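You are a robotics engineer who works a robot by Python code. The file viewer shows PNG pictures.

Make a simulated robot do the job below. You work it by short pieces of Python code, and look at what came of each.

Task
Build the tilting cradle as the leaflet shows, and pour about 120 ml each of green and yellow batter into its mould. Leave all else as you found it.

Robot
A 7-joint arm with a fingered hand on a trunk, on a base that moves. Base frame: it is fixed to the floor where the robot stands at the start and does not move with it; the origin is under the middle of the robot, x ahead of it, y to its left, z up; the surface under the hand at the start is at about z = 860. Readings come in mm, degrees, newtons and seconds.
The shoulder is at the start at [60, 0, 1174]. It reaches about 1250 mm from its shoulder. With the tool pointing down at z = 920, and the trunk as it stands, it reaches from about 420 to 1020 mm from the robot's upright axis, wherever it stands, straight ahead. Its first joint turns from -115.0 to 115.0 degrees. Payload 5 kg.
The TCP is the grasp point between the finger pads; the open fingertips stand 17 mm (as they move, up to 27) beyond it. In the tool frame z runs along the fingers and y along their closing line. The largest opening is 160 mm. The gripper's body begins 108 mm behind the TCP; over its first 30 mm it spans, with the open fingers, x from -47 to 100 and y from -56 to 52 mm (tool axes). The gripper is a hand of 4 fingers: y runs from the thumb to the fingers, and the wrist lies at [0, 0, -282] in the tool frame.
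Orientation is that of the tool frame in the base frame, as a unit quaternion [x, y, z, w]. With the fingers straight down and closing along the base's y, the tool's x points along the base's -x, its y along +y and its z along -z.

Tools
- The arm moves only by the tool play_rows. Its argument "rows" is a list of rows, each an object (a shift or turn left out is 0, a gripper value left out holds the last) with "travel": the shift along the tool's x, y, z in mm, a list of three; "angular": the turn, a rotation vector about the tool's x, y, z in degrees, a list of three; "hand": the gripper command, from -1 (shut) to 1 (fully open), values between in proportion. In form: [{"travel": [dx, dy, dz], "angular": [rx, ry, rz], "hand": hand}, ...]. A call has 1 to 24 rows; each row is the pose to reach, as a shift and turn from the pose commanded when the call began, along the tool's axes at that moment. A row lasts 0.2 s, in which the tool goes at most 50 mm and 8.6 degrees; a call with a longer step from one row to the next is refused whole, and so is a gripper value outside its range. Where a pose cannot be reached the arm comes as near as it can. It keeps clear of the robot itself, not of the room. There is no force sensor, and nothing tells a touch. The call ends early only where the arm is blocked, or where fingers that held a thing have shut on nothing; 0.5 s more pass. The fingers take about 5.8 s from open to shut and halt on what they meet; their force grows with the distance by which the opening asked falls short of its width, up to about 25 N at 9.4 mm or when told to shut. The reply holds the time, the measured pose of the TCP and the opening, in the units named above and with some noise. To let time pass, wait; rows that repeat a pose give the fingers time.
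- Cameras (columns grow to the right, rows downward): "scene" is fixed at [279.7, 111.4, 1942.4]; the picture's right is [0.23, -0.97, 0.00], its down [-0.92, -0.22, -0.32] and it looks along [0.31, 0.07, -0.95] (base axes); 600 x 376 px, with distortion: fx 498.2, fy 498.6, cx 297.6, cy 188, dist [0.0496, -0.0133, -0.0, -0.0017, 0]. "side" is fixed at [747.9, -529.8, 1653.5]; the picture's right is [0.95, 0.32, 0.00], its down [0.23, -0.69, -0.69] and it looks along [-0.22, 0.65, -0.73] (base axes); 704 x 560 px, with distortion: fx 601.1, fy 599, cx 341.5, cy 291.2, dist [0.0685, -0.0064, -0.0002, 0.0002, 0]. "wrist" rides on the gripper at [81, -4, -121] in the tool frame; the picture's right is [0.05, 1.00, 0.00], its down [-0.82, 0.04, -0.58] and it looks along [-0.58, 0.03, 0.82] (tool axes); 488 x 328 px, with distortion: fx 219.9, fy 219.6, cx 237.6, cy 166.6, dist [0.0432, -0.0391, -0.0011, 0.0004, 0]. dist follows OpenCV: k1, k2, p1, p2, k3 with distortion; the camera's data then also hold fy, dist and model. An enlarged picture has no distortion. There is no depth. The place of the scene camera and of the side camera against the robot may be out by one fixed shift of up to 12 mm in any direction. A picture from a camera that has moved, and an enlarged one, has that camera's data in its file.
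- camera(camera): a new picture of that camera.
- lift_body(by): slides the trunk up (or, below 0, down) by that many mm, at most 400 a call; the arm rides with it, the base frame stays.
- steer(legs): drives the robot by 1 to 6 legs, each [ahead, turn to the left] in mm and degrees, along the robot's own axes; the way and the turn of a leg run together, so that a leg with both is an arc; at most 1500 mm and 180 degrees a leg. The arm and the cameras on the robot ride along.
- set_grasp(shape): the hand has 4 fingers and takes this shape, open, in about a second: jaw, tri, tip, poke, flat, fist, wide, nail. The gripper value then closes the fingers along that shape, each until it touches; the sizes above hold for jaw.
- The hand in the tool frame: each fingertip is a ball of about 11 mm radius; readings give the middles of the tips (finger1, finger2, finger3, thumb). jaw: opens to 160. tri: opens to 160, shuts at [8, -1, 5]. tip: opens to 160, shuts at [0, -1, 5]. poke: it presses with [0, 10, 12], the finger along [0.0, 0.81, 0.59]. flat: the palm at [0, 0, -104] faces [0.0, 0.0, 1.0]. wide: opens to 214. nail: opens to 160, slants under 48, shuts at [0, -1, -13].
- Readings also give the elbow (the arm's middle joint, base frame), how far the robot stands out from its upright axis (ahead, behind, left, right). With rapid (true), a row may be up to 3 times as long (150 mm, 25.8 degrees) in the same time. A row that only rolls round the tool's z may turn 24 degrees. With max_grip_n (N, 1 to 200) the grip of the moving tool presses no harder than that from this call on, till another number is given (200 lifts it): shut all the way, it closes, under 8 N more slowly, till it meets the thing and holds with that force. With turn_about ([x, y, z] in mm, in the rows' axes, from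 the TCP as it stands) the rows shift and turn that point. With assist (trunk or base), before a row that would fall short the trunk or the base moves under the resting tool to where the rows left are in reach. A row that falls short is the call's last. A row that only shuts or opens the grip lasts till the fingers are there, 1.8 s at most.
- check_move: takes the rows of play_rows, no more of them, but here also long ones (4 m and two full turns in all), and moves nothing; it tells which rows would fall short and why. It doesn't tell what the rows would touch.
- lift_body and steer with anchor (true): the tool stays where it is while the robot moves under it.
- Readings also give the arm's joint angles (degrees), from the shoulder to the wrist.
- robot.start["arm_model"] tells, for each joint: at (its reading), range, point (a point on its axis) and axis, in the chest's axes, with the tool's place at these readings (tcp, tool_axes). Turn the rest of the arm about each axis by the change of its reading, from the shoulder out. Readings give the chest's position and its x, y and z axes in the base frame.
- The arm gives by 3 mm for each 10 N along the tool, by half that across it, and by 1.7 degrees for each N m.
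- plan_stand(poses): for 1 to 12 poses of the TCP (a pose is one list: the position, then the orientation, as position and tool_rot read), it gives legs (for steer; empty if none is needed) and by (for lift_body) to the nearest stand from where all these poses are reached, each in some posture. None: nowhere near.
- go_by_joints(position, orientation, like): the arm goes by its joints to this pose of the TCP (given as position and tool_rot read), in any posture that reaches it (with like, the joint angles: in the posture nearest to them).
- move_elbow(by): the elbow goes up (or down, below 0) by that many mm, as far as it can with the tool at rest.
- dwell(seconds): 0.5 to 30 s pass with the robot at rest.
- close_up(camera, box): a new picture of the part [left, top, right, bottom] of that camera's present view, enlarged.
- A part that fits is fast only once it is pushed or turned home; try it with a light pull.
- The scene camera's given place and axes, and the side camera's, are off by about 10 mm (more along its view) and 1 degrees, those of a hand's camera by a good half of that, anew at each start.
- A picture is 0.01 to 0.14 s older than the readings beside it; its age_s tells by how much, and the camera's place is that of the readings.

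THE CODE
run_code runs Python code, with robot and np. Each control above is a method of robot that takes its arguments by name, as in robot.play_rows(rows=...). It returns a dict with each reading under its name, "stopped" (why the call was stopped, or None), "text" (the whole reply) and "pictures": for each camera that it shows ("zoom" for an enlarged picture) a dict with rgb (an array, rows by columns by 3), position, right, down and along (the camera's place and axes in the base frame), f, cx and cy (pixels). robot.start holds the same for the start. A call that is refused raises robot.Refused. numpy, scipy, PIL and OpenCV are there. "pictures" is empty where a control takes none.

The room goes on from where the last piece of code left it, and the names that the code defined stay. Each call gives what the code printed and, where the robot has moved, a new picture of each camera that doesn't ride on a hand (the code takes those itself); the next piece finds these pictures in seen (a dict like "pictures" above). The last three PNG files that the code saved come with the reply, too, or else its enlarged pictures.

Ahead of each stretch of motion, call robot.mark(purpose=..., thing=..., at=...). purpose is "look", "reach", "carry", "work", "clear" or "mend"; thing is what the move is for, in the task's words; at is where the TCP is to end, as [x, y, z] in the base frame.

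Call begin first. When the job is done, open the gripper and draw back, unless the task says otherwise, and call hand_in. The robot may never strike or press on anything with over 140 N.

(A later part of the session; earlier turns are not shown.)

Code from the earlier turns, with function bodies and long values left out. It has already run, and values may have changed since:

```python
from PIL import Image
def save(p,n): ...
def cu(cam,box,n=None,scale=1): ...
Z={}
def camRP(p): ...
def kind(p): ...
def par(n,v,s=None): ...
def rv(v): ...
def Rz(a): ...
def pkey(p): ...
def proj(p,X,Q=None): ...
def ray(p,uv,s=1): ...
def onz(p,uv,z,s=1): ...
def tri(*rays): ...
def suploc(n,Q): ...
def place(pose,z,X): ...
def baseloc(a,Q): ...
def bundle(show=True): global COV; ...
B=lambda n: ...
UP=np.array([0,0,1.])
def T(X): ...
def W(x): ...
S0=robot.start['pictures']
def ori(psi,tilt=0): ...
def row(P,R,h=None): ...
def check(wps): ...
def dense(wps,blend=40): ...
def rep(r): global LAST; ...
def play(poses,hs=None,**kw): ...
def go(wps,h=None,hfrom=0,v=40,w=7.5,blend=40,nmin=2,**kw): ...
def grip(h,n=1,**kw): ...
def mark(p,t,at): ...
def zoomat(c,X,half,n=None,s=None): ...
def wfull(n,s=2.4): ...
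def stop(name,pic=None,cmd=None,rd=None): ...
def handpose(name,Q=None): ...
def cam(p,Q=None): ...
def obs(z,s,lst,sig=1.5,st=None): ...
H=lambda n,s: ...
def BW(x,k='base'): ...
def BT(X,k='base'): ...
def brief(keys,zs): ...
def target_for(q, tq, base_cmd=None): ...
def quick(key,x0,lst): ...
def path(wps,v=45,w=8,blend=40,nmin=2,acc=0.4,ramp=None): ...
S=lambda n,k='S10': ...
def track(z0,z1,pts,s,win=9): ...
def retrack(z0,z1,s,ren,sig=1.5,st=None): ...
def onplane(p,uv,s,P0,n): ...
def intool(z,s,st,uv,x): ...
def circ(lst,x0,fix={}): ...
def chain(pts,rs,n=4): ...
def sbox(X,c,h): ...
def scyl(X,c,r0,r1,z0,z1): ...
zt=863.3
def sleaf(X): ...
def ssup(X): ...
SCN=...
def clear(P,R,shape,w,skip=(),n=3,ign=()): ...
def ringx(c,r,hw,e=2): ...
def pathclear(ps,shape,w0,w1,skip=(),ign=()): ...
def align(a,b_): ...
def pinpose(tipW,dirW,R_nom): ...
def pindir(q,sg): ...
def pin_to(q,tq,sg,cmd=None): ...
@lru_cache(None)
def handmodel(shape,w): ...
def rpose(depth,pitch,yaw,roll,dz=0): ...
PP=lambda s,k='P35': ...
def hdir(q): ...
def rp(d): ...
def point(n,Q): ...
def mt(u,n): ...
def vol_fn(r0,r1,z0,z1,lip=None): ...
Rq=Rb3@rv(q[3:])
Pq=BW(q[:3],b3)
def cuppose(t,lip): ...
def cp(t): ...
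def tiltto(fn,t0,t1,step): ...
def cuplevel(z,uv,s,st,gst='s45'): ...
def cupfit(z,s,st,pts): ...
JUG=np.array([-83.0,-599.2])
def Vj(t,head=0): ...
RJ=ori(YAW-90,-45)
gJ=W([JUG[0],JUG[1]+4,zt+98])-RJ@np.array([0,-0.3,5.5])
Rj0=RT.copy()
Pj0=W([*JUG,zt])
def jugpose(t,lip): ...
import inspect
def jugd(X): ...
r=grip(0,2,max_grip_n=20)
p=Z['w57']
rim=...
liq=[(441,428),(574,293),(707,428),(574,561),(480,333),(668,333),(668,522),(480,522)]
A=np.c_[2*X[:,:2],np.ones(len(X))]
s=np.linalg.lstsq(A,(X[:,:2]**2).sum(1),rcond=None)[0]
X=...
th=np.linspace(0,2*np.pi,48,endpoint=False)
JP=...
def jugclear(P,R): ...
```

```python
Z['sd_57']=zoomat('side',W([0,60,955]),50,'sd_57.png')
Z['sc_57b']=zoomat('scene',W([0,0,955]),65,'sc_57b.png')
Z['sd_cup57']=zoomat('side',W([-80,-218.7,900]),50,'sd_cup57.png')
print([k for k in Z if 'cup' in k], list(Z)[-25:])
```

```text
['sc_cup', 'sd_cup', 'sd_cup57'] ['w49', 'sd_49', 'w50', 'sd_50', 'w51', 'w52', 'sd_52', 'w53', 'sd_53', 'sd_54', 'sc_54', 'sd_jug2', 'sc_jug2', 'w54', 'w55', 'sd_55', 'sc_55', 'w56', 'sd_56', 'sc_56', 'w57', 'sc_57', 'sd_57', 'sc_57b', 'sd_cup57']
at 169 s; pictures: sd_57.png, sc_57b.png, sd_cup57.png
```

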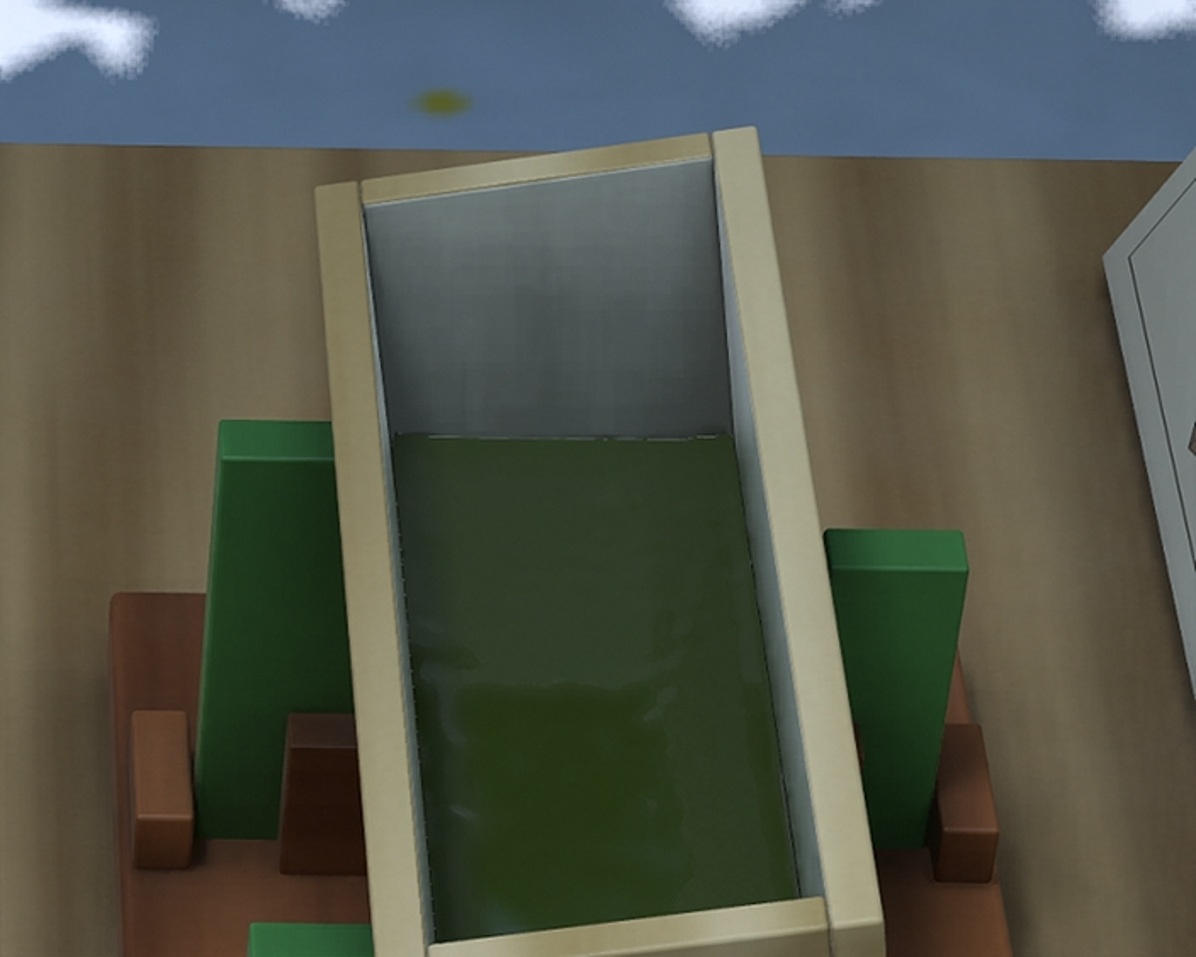

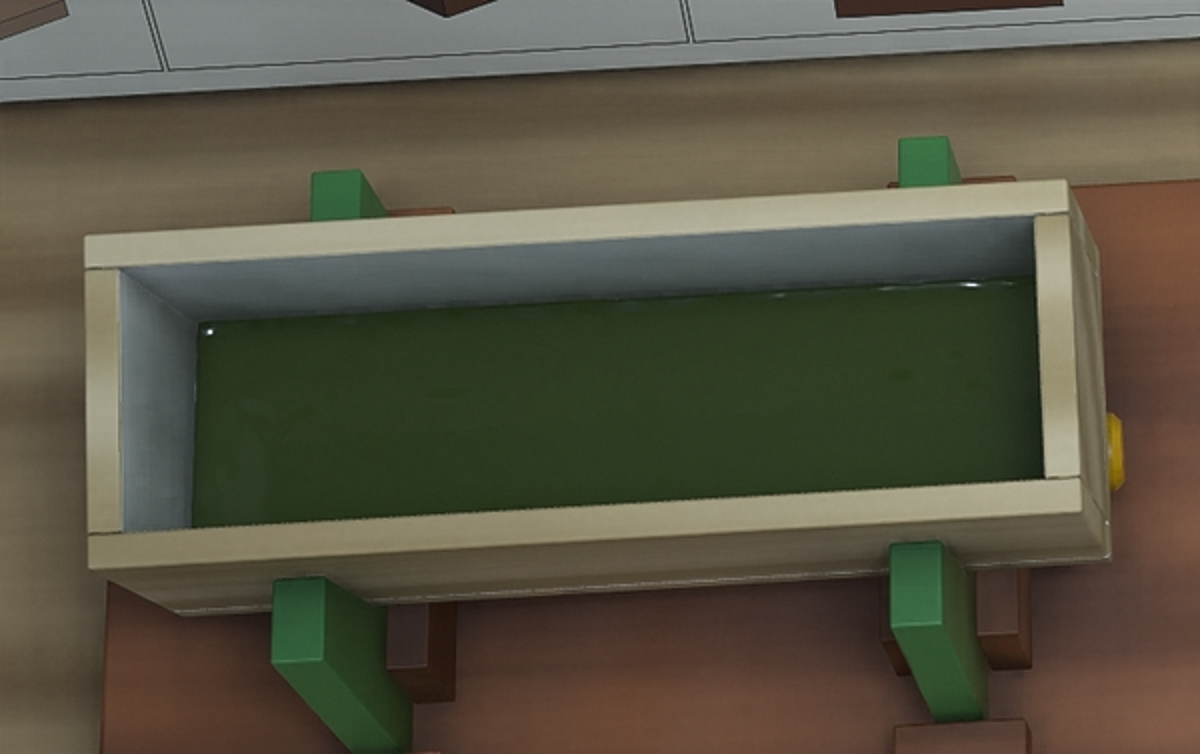

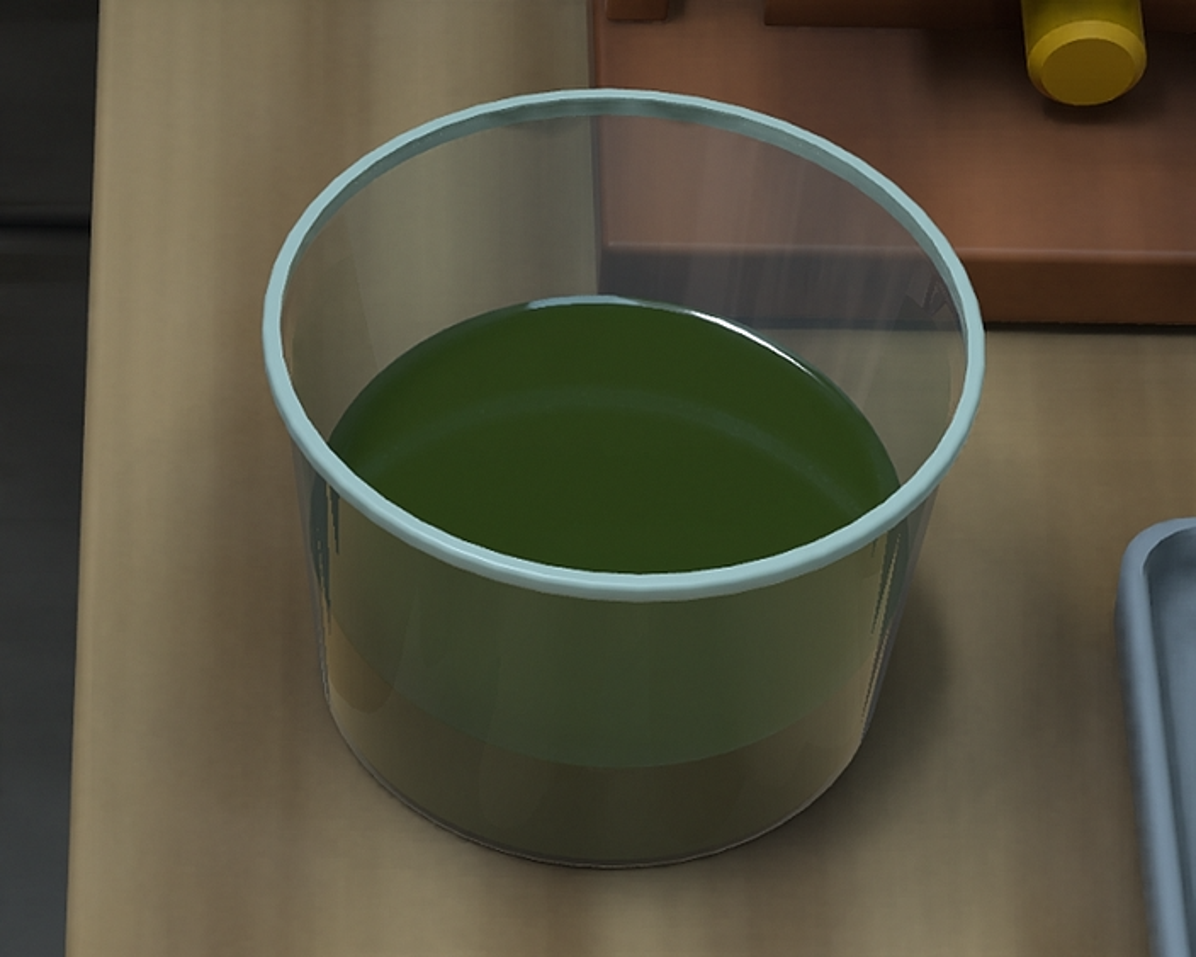

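```python
def endlev(p,uv,s=1.7):
    X=onplane(p,uv,s,Pq+Rq[:,1]*102,Rq[:,1]); return T(X),Rq.T@(X-Pq)
for uv in [(395,434),(732,436),(563,437),(365,207),(712,159)]: print(uv,*endlev(Z['sd_57'],uv))
print('tri corner', T(tri([(Z['sd_57'],(732,436),1.7),(Z['sc_57b'],(198,322),2)])[0]) if False else '')
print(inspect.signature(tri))
for uv in [(198,322),(192,525),(120,268)]: print(uv,*endlev(Z['sc_57b'],uv,2))
a=np.array(S0['side']['rgb'],dtype=np.uint8)[110:160,385:445]; b=np.array(seen['side']['rgb'],dtype=np.uint8)[110:160,385:445]
Image.fromarray(np.hstack([a,b])).resize((960,400),Image.BICUBIC).save('cmp.png')
```

```text
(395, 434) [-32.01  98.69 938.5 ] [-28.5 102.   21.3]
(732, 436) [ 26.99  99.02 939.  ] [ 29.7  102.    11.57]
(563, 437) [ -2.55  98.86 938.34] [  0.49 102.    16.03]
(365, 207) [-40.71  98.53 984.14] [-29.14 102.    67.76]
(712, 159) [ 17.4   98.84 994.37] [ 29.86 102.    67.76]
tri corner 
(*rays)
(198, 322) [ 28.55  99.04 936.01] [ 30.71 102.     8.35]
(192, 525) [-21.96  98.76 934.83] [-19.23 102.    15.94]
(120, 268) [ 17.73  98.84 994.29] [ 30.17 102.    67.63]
at 169 s; pictures: cmp.png
```

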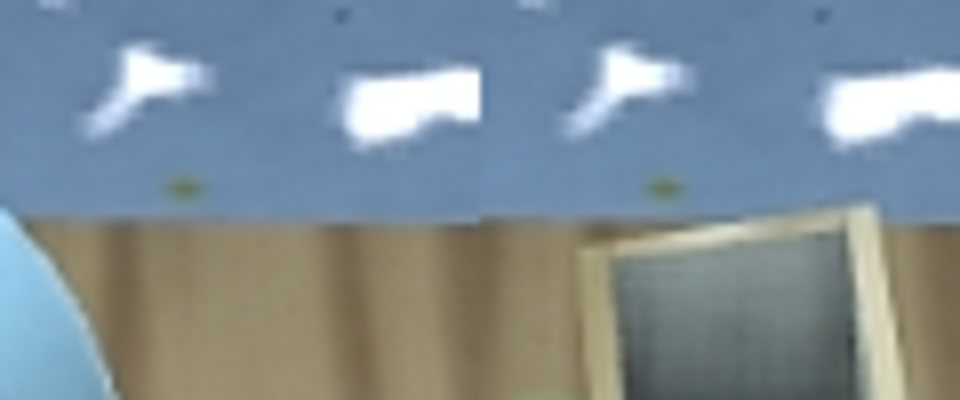

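```python
ks=list(Z)[-50:]; print(ks)
import cv2
def wallimg(p,sc=8,y=102):
    xs=np.arange(-38,38,1/sc); zs=np.arange(72,-6,-1/sc); XX,ZZ=np.meshgrid(xs,zs)
    Pw=Pq+np.c_[XX.ravel(),np.full(XX.size,y),ZZ.ravel()]@Rq.T
    uv=proj(p,Pw).astype(np.float32)
    return cv2.remap(np.array(p['rgb'],dtype=np.uint8),uv[:,0].reshape(XX.shape),uv[:,1].reshape(XX.shape),cv2.INTER_CUBIC),xs,zs
for k in ks:
    if k.startswith('sd'):
        p=Z[k]; print(k,round(p['f']),proj(p,Pq+Rq@[0,102,8]).round())
```

```text
['sd_35', 'sc_35', 'w36', 'sd_36', 'sc_36', 'w37', 'sc_37', 'w38', 'sc_38', 'sc_39', 'sc_40', 'sc_41', 'sc_42', 'sd_43', 'sc_43', 'sd_44', 'sc_44', 'w45', 'sd_45', 'sc_45', 'w46', 'sd_46', 'w47', 'w48', 'sd_48', 'w49', 'sd_49', 'w50', 'sd_50', 'w51', 'w52', 'sd_52', 'w53', 'sd_53', 'sd_54', 'sc_54', 'sd_jug2', 'sc_jug2', 'w54', 'w55', 'sd_55', 'sc_55', 'w56', 'sd_56', 'sc_56', 'w57', 'sc_57', 'sd_57', 'sc_57b', 'sd_cup57']
sd_35 3426 [[ 341. -157.]]
sd_36 3414 [[ 341. -153.]]
sd_43 3038 [[322. 172.]]
sd_44 3025 [[327. 150.]]
sd_45 2125 [[398.  99.]]
sd_46 3246 [[ 529. -264.]]
sd_48 2837 [[338. 259.]]
sd_49 2837 [[338. 259.]]
sd_50 2837 [[338. 259.]]
sd_52 2837 [[338. 259.]]
sd_53 2837 [[338. 259.]]
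sd_54 3246 [[ 529. -264.]]
sd_jug2 1961 [[ 411. -717.]]
sd_55 3025 [[327. 150.]]
sd_56 1315 [[ 382. -295.]]
sd_57 4243 [[331. 279.]]
sd_cup57 4218 [[ 596. -526.]]
at 169 s; pictures: none, as the robot has not moved
```

```python
def wallshow(keys,name):
    ims=[]
    for k in keys:
        im,xs,zs=wallimg(Z[k]); im=np.clip(im.astype(float)*1.6,0,255).astype(np.uint8).copy()
        for z in range(0,72,5):
            y=int((72-z)*8); cv2.line(im,(0,y),(25,y),(255,0,0),1); cv2.putText(im,str(z),(27,y+4),0,.45,(255,0,0),1)
        ims.append(im)
    Image.fromarray(np.hstack(ims)).save(name)
wallshow(['sd_44','sd_57'],'wall.png')
for k in ['sd_43','sd_44','sd_55','sd_57']:
    im,xs,zs=wallimg(Z[k]); o=[]
    for x0 in (-20,-10,0,10,20):
        c=im[:,np.abs(xs-x0)<1.5].astype(float).mean(1)[:,2]; g=np.abs(np.gradient(cv2.GaussianBlur(c[:,None],(0,0),2)[:,0])); m=(zs>2)&(zs<35)
        o.append(round(zs[m][g[m].argmax()],1))
    print(k,o,np.mean(o))
```

```text
sd_43 [np.float64(28.0), np.float64(27.5), np.float64(27.5), np.float64(27.4), np.float64(27.4)] 27.560000000000002
sd_44 [np.float64(7.1), np.float64(7.1), np.float64(7.0), np.float64(7.0), np.float64(6.9)] 7.0200000000000005
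sd_55 [np.float64(19.1), np.float64(17.2), np.float64(15.6), np.float64(14.0), np.float64(12.2)] 15.620000000000001
sd_57 [np.float64(19.1), np.float64(17.2), np.float64(15.6), np.float64(13.8), np.float64(12.1)] 15.559999999999999
at 169 s; pictures: wall.png
```

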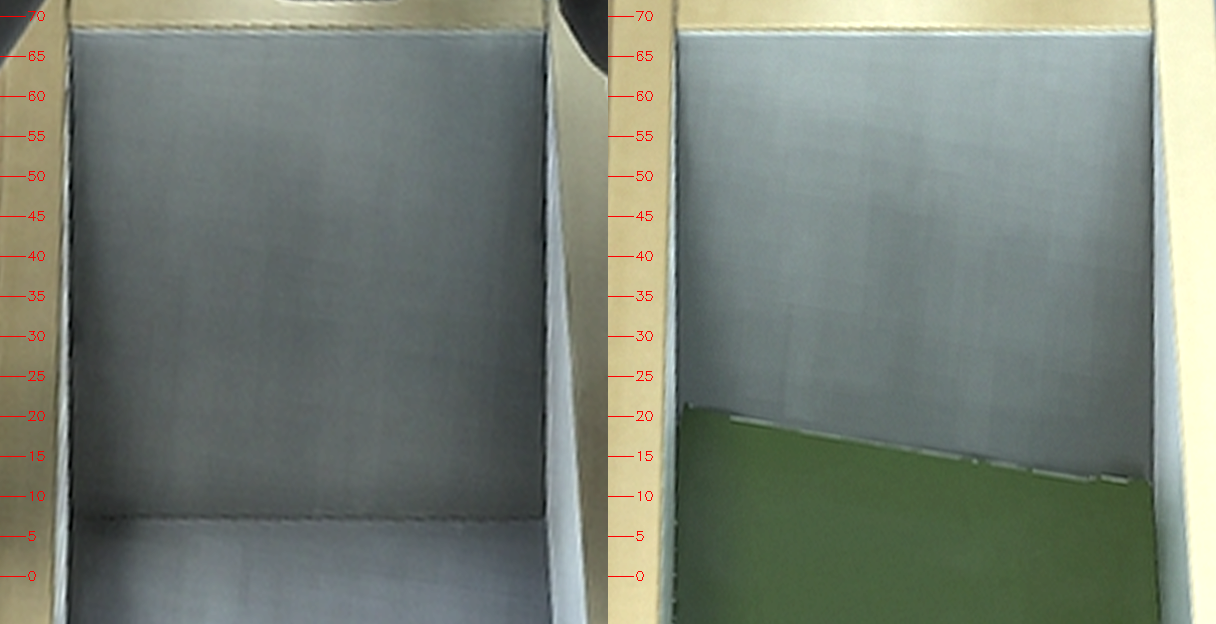

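```python
def longimg(p,sx=5,sz=8,x=29.85):
    ys=np.arange(112,-112,-1/sx); zs=np.arange(76,-6,-1/sz); YY,ZZ=np.meshgrid(ys,zs)
    Pw=Pq+np.c_[np.full(YY.size,x),YY.ravel(),ZZ.ravel()]@Rq.T
    uv=proj(p,Pw).astype(np.float32)
    return cv2.remap(np.array(p['rgb'],dtype=np.uint8),uv[:,0].reshape(YY.shape),uv[:,1].reshape(YY.shape),cv2.INTER_CUBIC),ys,zs
def longshow(keys,name):
    ims=[]
    for k in keys:
        im,ys,zs=longimg(Z[k],sz=5); im=np.clip(im.astype(float)*1.6,0,255).astype(np.uint8).copy()
        for z in range(0,76,5):
            y=int((76-z)*5); 
            for x0 in (0,280,560,840,1100): cv2.line(im,(x0,y),(x0+12,y),(255,0,0),1)
            cv2.putText(im,str(z),(14,y+4),0,.4,(255,0,0),1)
        ims.append(im)
    Image.fromarray(np.vstack(ims)).save(name)
Z['sc_57c']=zoomat('scene',W([0,0,965]),56)
longshow(['sc_44','sc_57c','sd_57'],'long.png')
```

```text
at 169 s; pictures: long.png
```

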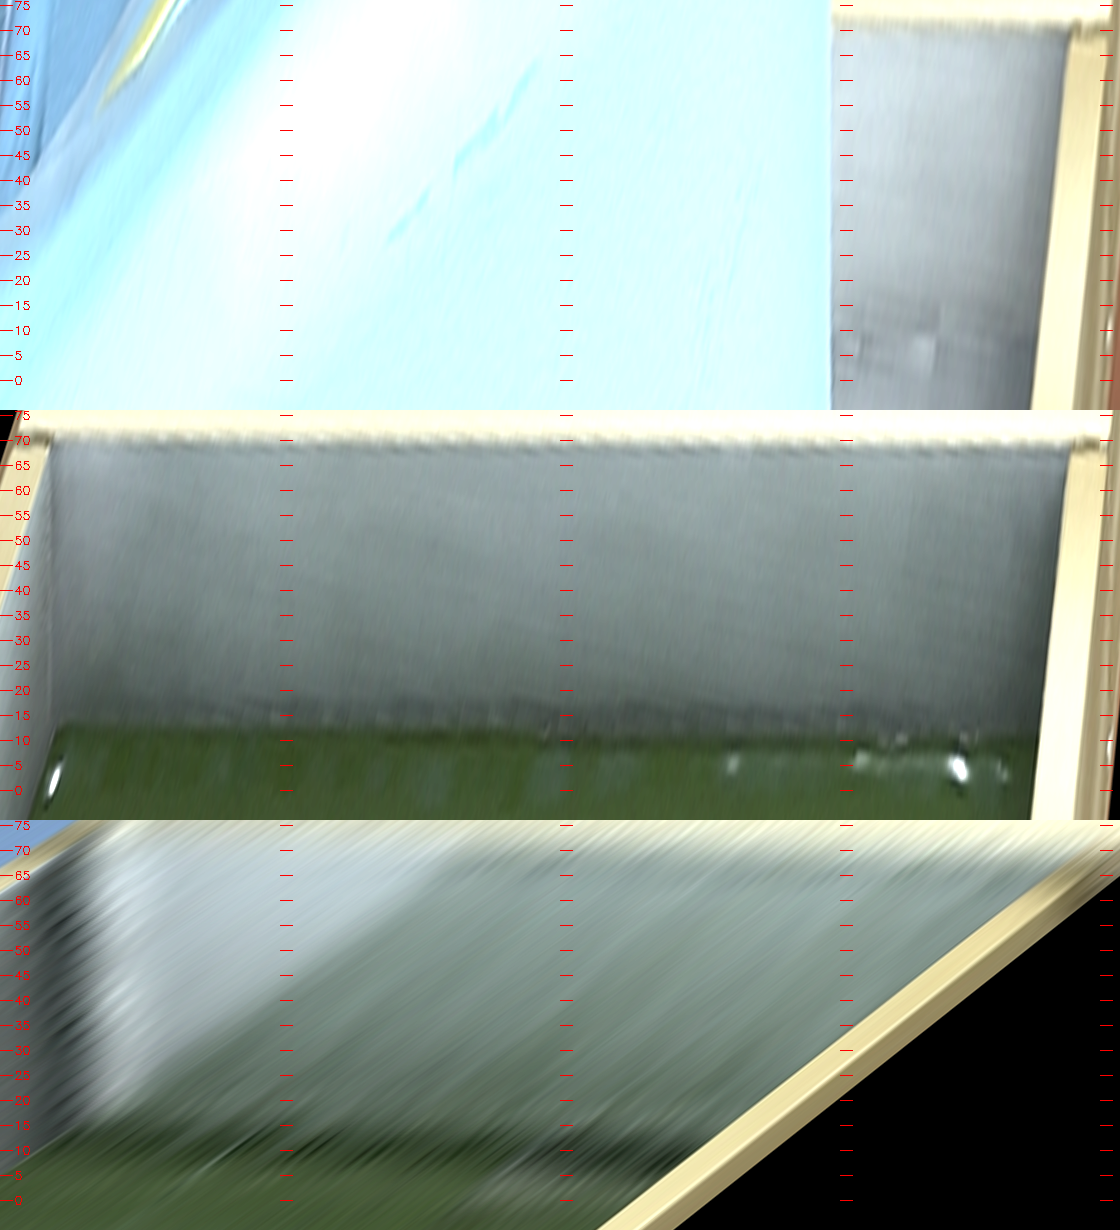

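```python
def sv(k,n,s):
    im=Image.fromarray(np.array(Z[k]['rgb'],dtype=np.uint8)); im.resize((int(im.width*s),int(im.height*s)),Image.BICUBIC).save(n)
sv('sd_cup','a.png',1.7); sv('sc_cup','b.png',2)
Z['sc_cup57']=zoomat('scene',W([-80,-218.7,900]),50,'c.png')
```

```text
at 169 s; pictures: a.png, b.png, c.png
```

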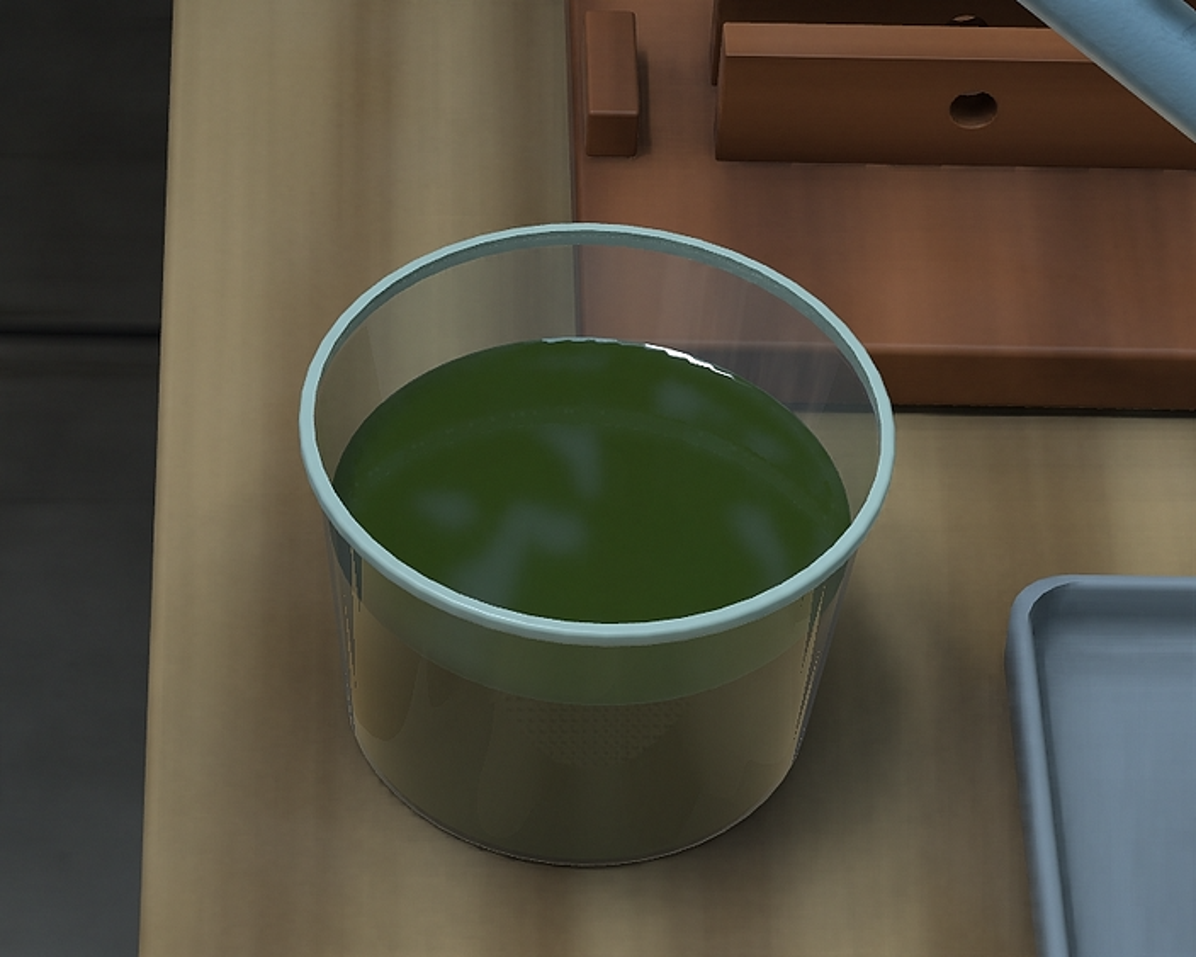

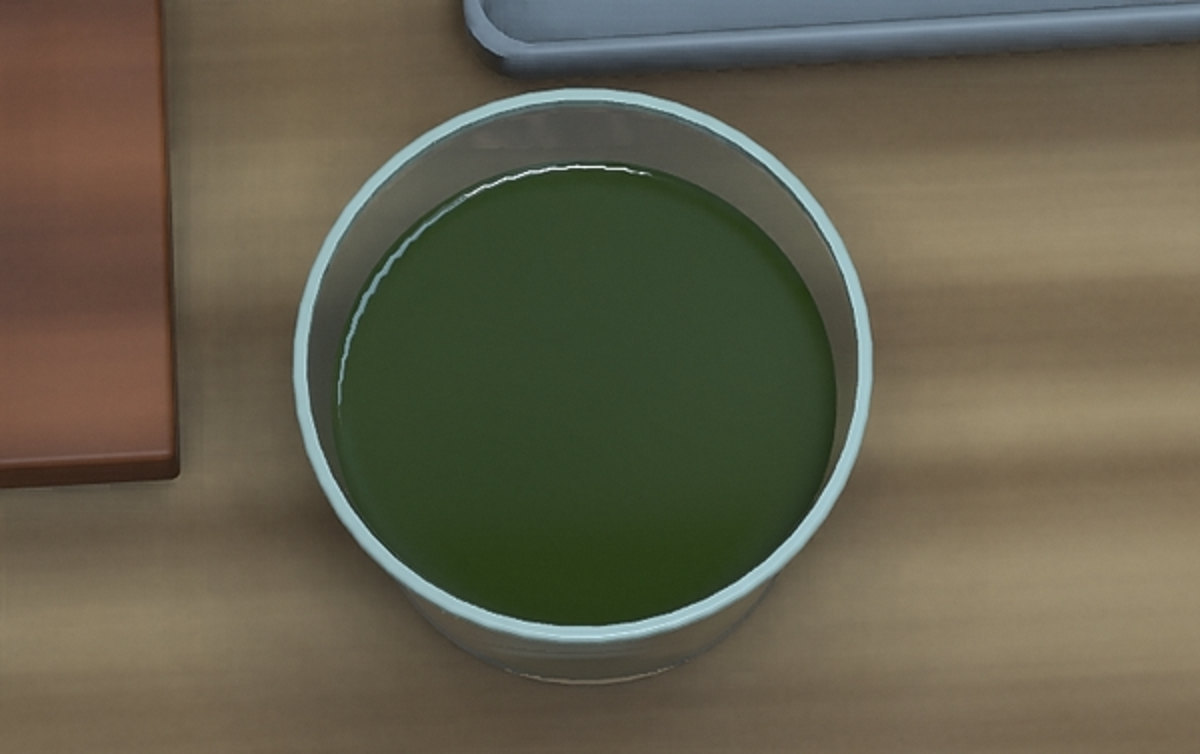

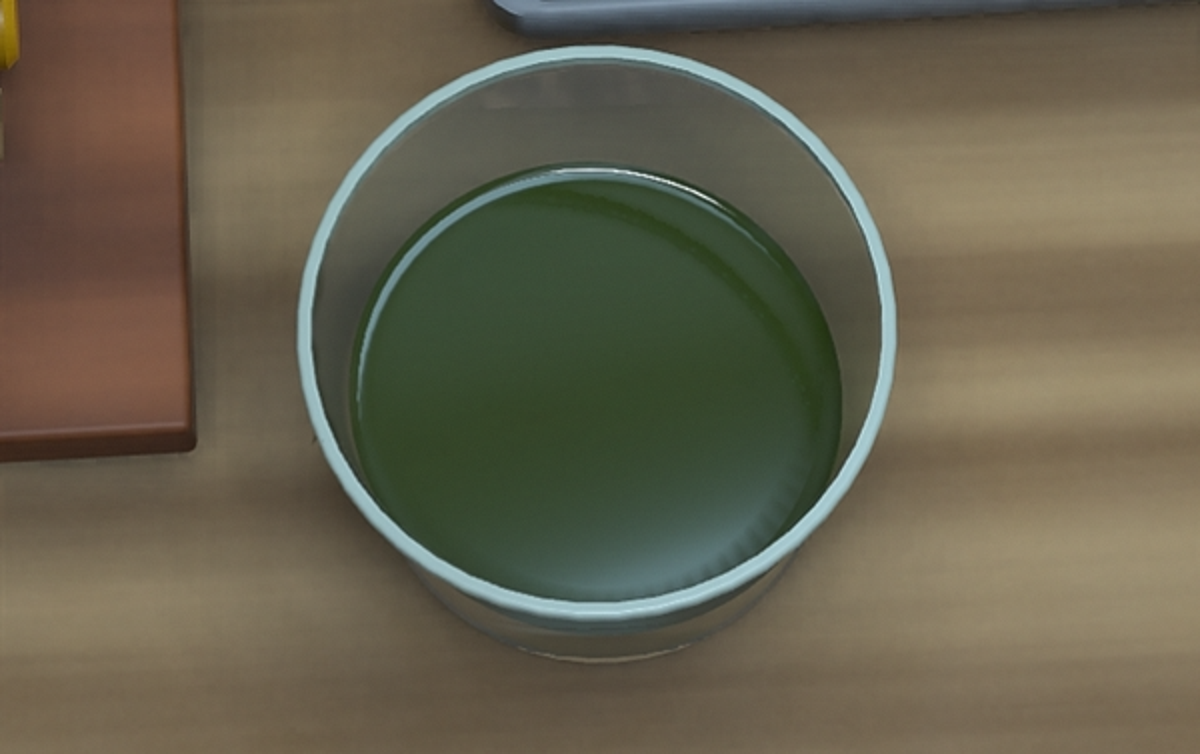

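```python
from scipy.optimize import least_squares
def fitc(obs,x0):
    def res(x):
        o=[]
        for p,uvs,s in obs:
            for uv in uvs:
                X=T(onz(p,uv,x[2],s)); o.append(np.hypot(X[0]-x[0],X[1]-x[1])-x[3])
        return o
    r=least_squares(res,x0); return r.x,np.std(r.fun)
a0=fitc([(Z['sd_cup'],[(580,337),(610,706),(336,475),(850,517),(420,376),(760,388)],1.7),(Z['sc_cup'],[(585,163),(333,400),(837,400),(410,232),(760,230)],2)],[-80,-218,910,43])
a1=fitc([(Z['sd_cup57'],[(585,295),(615,768),(329,441),(900,485),(420,342),(800,357)],1.7),(Z['sc_cup57'],[(597,161),(349,400),(843,400),(420,232),(770,230)],2)],[-80,-218,890,41])
r0=fitc([(Z['sd_cup'],[(590,223),(610,644),(300,418),(895,432)],1.7),(Z['sc_cup'],[(580,88),(293,370),(873,365),(585,641)],2)],[-80,-218,935,48])
r1=fitc([(Z['sd_cup57'],[(610,88),(635,601),(262,330),(985,345)],1.7),(Z['sc_cup57'],[(597,44),(297,335),(897,325),(600,618)],2)],[-80,-218,935,48])
print(a0,a1,r0,r1,sep='\n')
h=a0[0][2]-a1[0][2]; ra,rb=a0[0][3],a1[0][3]; print('vol',np.pi*h*(ra*ra+ra*rb+rb*rb)/3/1000)
def lev(p,far,near,c):
    def res(x): return [np.hypot(*(T(onz(p,uv,x[0],1.7))[:2]-c))-x[1] for uv in (far,near)]
    return least_squares(res,[900,42]).x
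l0=lev(Z['sd_cup'],(580,337),(610,706),r0[0][:2]); l1=lev(Z['sd_cup57'],(585,295),(615,768),r1[0][:2]); print(l0,l1)
h=l0[0]-l1[0]; ra,rb=l0[1],l1[1]; print('vol',np.pi*h*(ra*ra+ra*rb+rb*rb)/3/1000)
```

```text
(array([ -80.15, -219.01,  909.05,   46.91]), np.float64(0.2547106165692622))
(array([ -80.15, -217.55,  891.18,   46.73]), np.float64(1.8689520454119435))
(array([ -79.79, -218.96,  931.51,   53.14]), np.float64(0.41859313333343945))
(array([ -79.24, -218.48,  931.38,   53.29]), np.float64(0.5257704425744693))
vol 123.03030863590676
[909.    47.22] [891.95  50.02]
vol 126.66060236816173
at 169 s; pictures: none, as the robot has not moved
```

```python
a0=fitc([(Z['sd_cup'],[(580,337),(336,475),(850,517),(420,376),(760,388)],1.7),(Z['sc_cup'],[(585,163),(333,400),(837,400),(410,232),(760,230)],2)],[-80,-218,910,43])
a1=fitc([(Z['sd_cup57'],[(585,295),(329,441),(900,485),(420,342),(800,357)],1.7),(Z['sc_cup57'],[(597,161),(349,400),(843,400),(420,232),(770,230)],2)],[-80,-218,890,41])
print(a0,a1)
h=a0[0][2]-a1[0][2]; ra,rb=a0[0][3],a1[0][3]; print('vol',np.pi*h*(ra*ra+ra*rb+rb*rb)/3/1000)
def drawc(k,cs,n,s):
    im=np.array(Image.fromarray(np.array(Z[k]['rgb'],dtype=np.uint8)).resize((int(Z[k]['rgb'].shape[1]*s),int(Z[k]['rgb'].shape[0]*s)),Image.BICUBIC)); im=np.clip(im*1.5,0,255).astype(np.uint8)
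    for c in cs:
        for a in np.linspace(0,2*np.pi,40):
            uv=(proj(Z[k],W([c[0]+c[3]*np.cos(a),c[1]+c[3]*np.sin(a),c[2]]))[0]+.5)*s-.5; cv2.circle(im,(int(round(uv[0])),int(round(uv[1]))),1,(255,0,0),-1)
    Image.fromarray(im).save(n)
drawc('sd_cup',[a0[0]],'a.png',1.7); drawc('sd_cup57',[a1[0]],'b.png',1.7)
```

```text
(array([ -80.12, -219.02,  909.43,   46.72]), np.float64(0.2071572220535935)) (array([ -79.65, -217.72,  895.87,   44.32]), np.float64(0.5042011172883009))
vol 88.29451061710871
at 169 s; pictures: a.png, b.png
```

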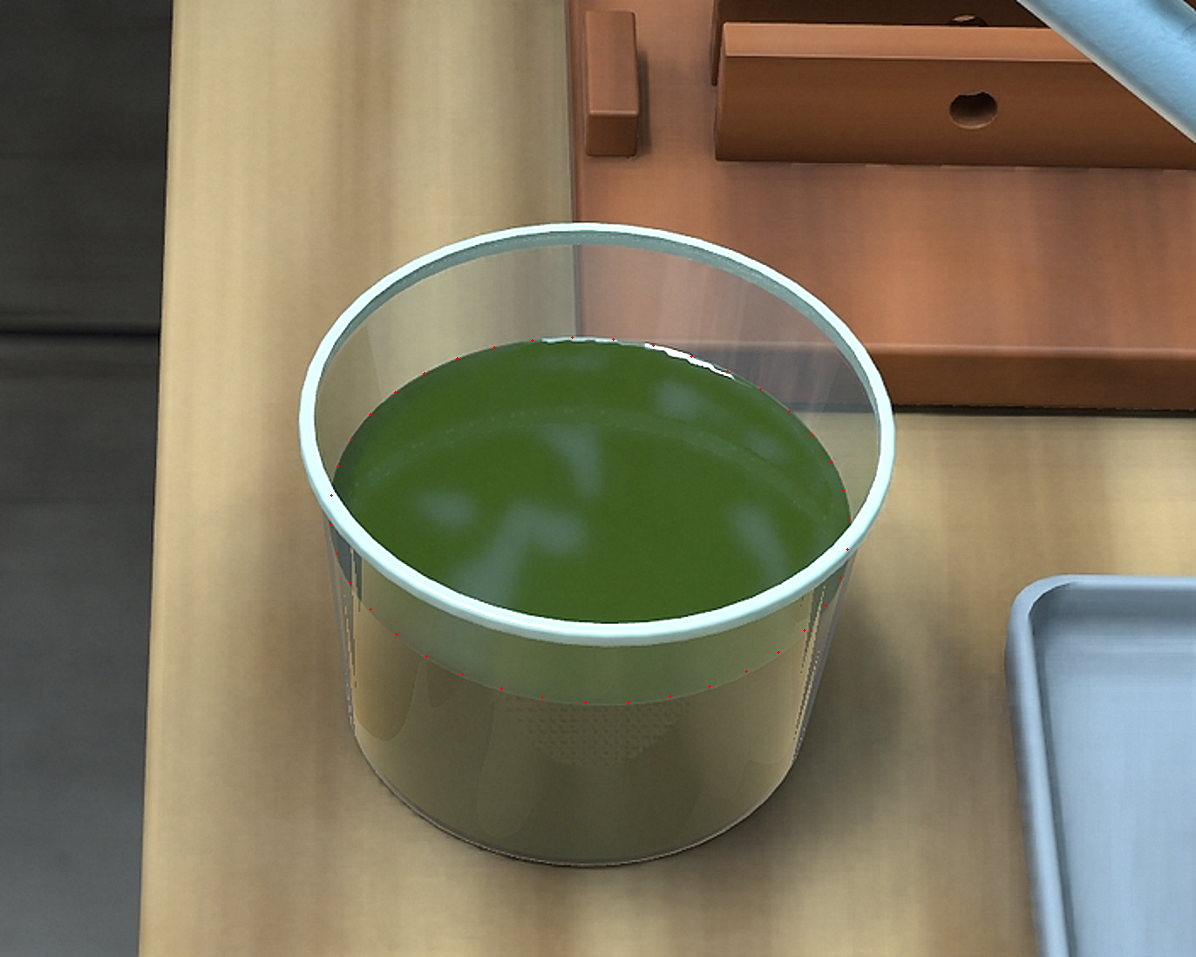

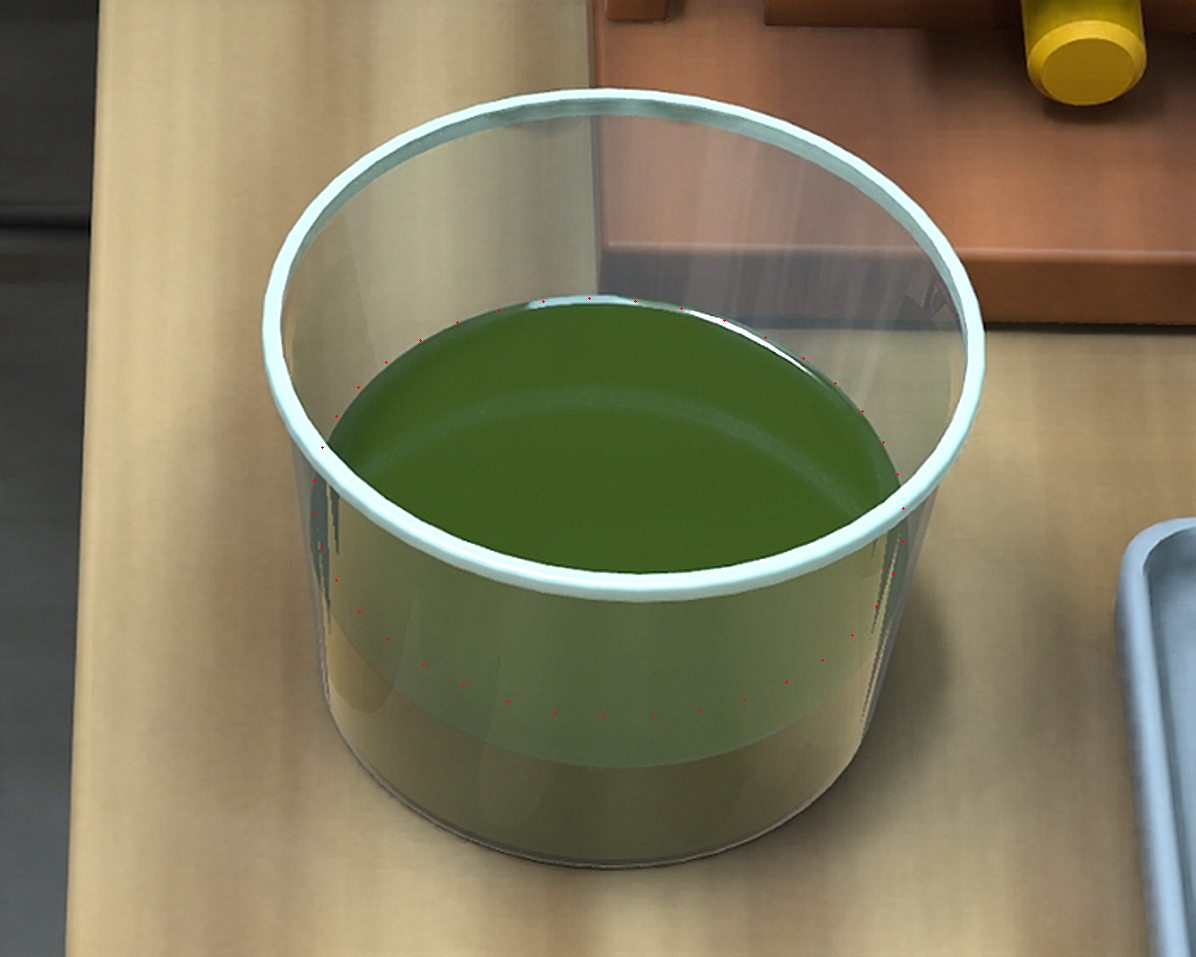

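```python
def conehit(p,uv,s,c,rfun,far):
    zs=np.arange(870,931,.02); P,d=ray(p,uv,s); X=T(P+np.outer((zs-P[2])/d[2],d)); e=np.hypot(X[:,0]-c[0],X[:,1]-c[1])-rfun(zs)
    i=np.where(np.diff(np.sign(e))!=0)[0]
    return X[i[0] if far else i[-1]] if len(i) else None
ri=fitc([(Z['sd_cup57'],[(610,100),(635,574),(281,330),(967,345)],1.7),(Z['sc_cup57'],[(597,57),(312,335),(881,325),(600,602)],2)],[-80,-218,935,48]); print('inner rim',ri)
fb=[T(onz(Z['sd_cup57'],uv,zt,1.7)) for uv in [(600,868),(420,820),(780,822),(340,730),(858,748)]]; print('foot r',[np.hypot(*(x[:2]-r1[0][:2])).round(1) for x in fb])
for sl in (.12,.14,.16):
    rf=lambda z:46.95+sl*(z-909.1)
    Xs=[conehit(Z['sd_cup57'],uv,1.7,r1[0][:2]+[-.3,0],rf,f) for uv,f in [((585,295),1),((420,342),1),((800,357),1),((329,441),1),((900,485),1),((615,768),0),((440,722),0),((780,728),0)]]
    print(sl,[None if x is None else x.round(1) for x in Xs])
    X=np.array([x for i,x in enumerate(Xs) if x is not None and i not in(3,4)]); s=np.linalg.lstsq(np.c_[X[:,:2]-r1[0][:2],np.ones(len(X))],X[:,2],rcond=None)[0]
    h=909.1-s[2]; ra,rb=rf(909.1),rf(s[2]); print(s,'vol',np.pi*h*(ra*ra+ra*rb+rb*rb)/3/1000)
wallshow(['sd_49','sd_50','sd_52'],'wall.png'); sv('sd_54','a.png',1.7); sv('sd_49','b.png',1.7)
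```

```text
inner rim (array([ -79.32, -218.37,  932.49,   50.2 ]), np.float64(0.11351071594032777))
foot r [np.float64(43.9), np.float64(44.6), np.float64(42.9), np.float64(43.2), np.float64(42.9)]
0.12 [array([ -82.1, -173.1,  896.3]), array([-107.6, -183. ,  895. ]), array([ -49.3, -184.8,  895.1]), array([-121.5, -202.4,  892.4]), array([ -35.2, -210.4,  893.4]), array([ -79.2, -262.6,  885.6]), array([-104.9, -254.7,  886.3]), array([ -54.7, -255.1,  886.9])]
[  0.01   0.12 890.93] vol 120.10040452866289
0.14 [array([ -82.1, -173.3,  896.5]), array([-107.6, -183.3,  895.3]), array([ -49.3, -185.1,  895.4]), array([-121.5, -203.1,  893.1]), array([ -35.3, -211.2,  894.1]), array([ -79.1, -262. ,  885. ]), array([-104.8, -254.1,  885.6]), array([ -54.6, -254.4,  886.1])]
[  0.01   0.13 890.69] vol 120.62210946074822
0.16 [array([ -82.1, -173.6,  896.7]), array([-107.6, -183.6,  895.6]), array([ -49.4, -185.3,  895.7]), array([-121.5, -203.8,  893.8]), array([ -35.4, -211.8,  894.8]), array([ -79.1, -261.5,  884.3]), array([-104.8, -253.4,  884.8]), array([ -54.5, -253.6,  885.3])]
[  0.01   0.15 890.41] vol 121.33667624789474
at 169 s; pictures: wall.png, a.png, b.png
```

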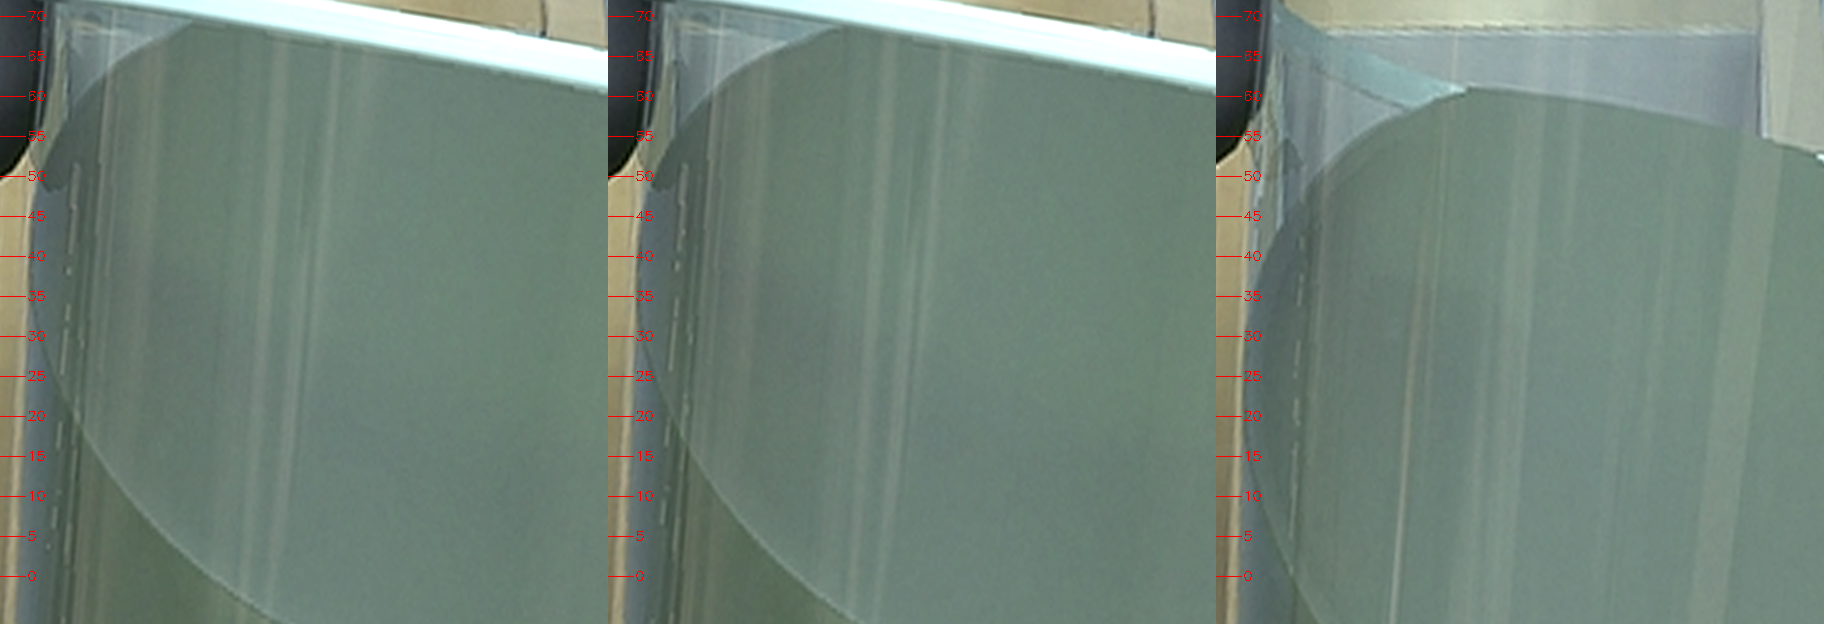

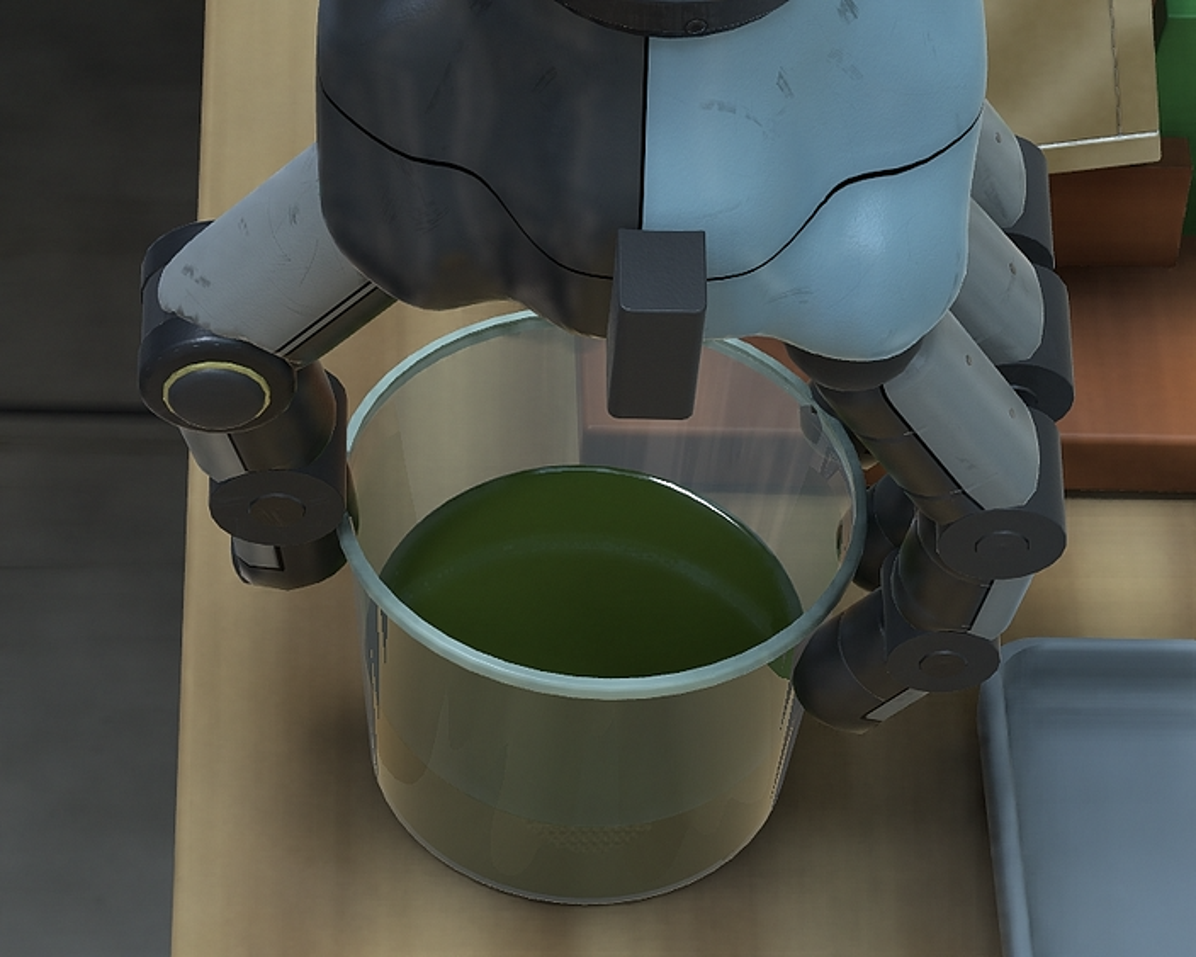

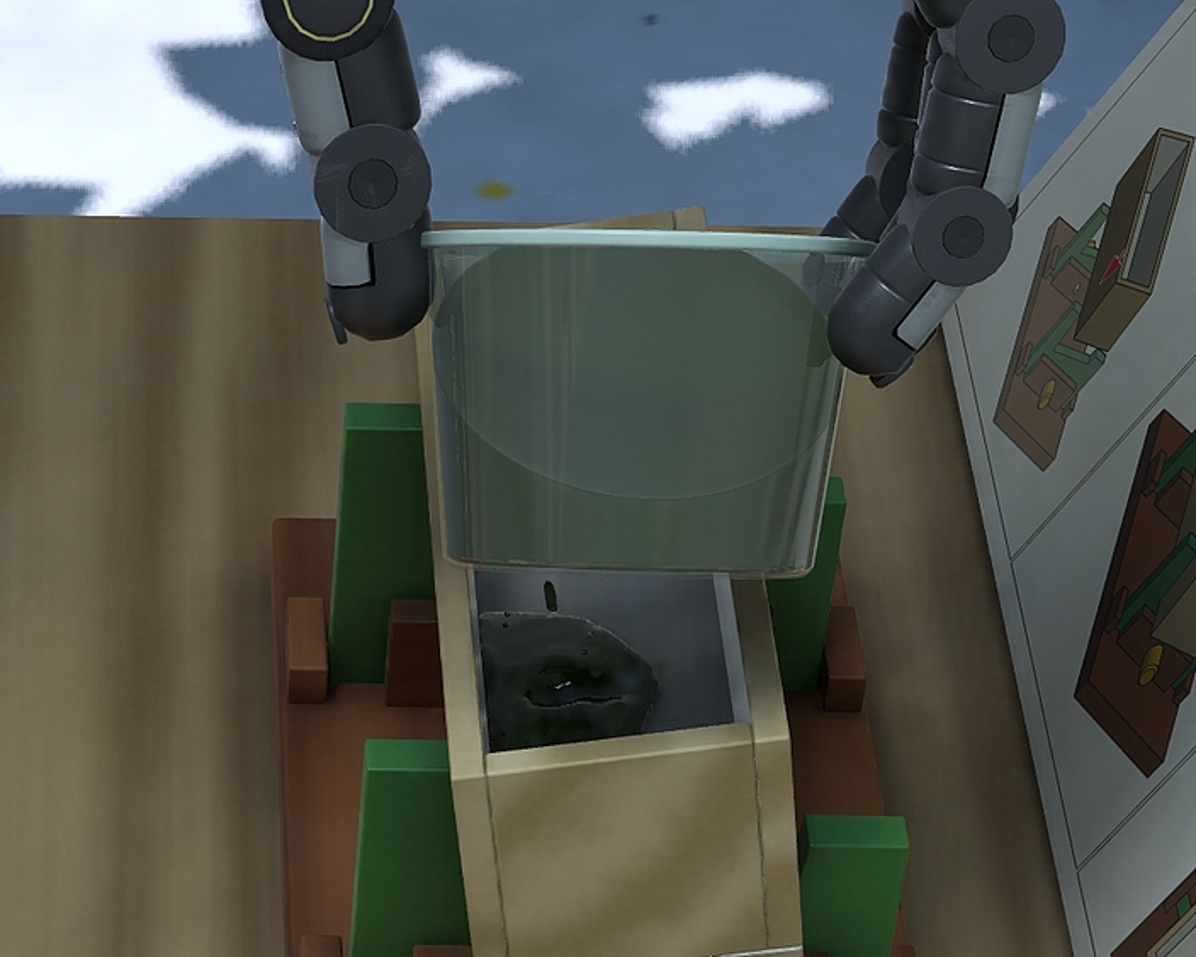

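```python
P40,R40=jugpose(42,W([-9,-55,1072]))[:2]
mark('carry','jug of yellow batter',P40)
r=go([(gJ+UP*60,RJ)],v=20)
Z['w58']=wfull('w58.png'); stop('s58',Z['w58']); Z['w58']['stop']='s58'
wp=[(jugpose(8,W([-70,-400,1135]))[:2]),(jugpose(25,W([-25,-150,1125]))[:2]),(P40,R40,20)]
ps=path(wp,35,5,60); print(len(ps),[jugclear(*x)[0] for x in ps]); pathclear(ps,'jaw',110,110,skip=('jug','handle'))
check(wp+[jugpose(58,W([-9,-40,1032]))[:2],jugpose(72,W([-9,-35,1022]))[:2]])
```

```text
rows 6
t 170.4 stop None T [ -82.35 -599.66 1024.5 ] err(base) [ 0.5  -0.45 -0.69] [-0.02 -0.16 -0.02] w 103.4 
  j [40.6, 48.5, 21.6, 83.2, 18.0, 80.9, -46.1] tips [[30.3, 59.3, 7.3], [-0.3, 64.7, 6.8], [-30.4, 61.3, 6.1], [0.0, -66.2, 3.2]] trunk [-529.0, 461.0]
stop s58 read-cmd [ 0.5  -0.45 -0.69] pic-cmd [-0.04 -0.09 -0.29] [ 0.02 -0.04  0.1 ]
19 [(59.7, 'tray'), (68.0, 'tray'), (82.5, 'tray'), (98.8, 'tray'), (112.9, 'tray'), (122.2, 'tray'), (126.6, 'tray'), (118.7, 'cup'), (97.4, 'cup'), (80.6, 'cup'), (70.7, 'cup'), (67.8, 'cup'), (65.9, 'cup'), (62.8, 'cup'), (58.8, 'cup'), (55.1, 'cup'), (43.8, 'mould'), (31.8, 'mould'), (27.8, 'mould')]
19 rows; min (81.6, 'mould', 'f1tip') [117, 127, 144, 163, 179, 191, 198, 201, 184, 172, 166, 163, 142, 125, 110, 98, 89, 83, 81]
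every row is in reach
fingertips at the last pose, as now bent (base frame): [[669.0, 385.0, 1057.0], [680.0, 360.0, 1070.0], [685.0, 334.0, 1084.0], [555.0, 324.0, 1072.0]]
at 170 s; pictures: scene, side, w58.png
```

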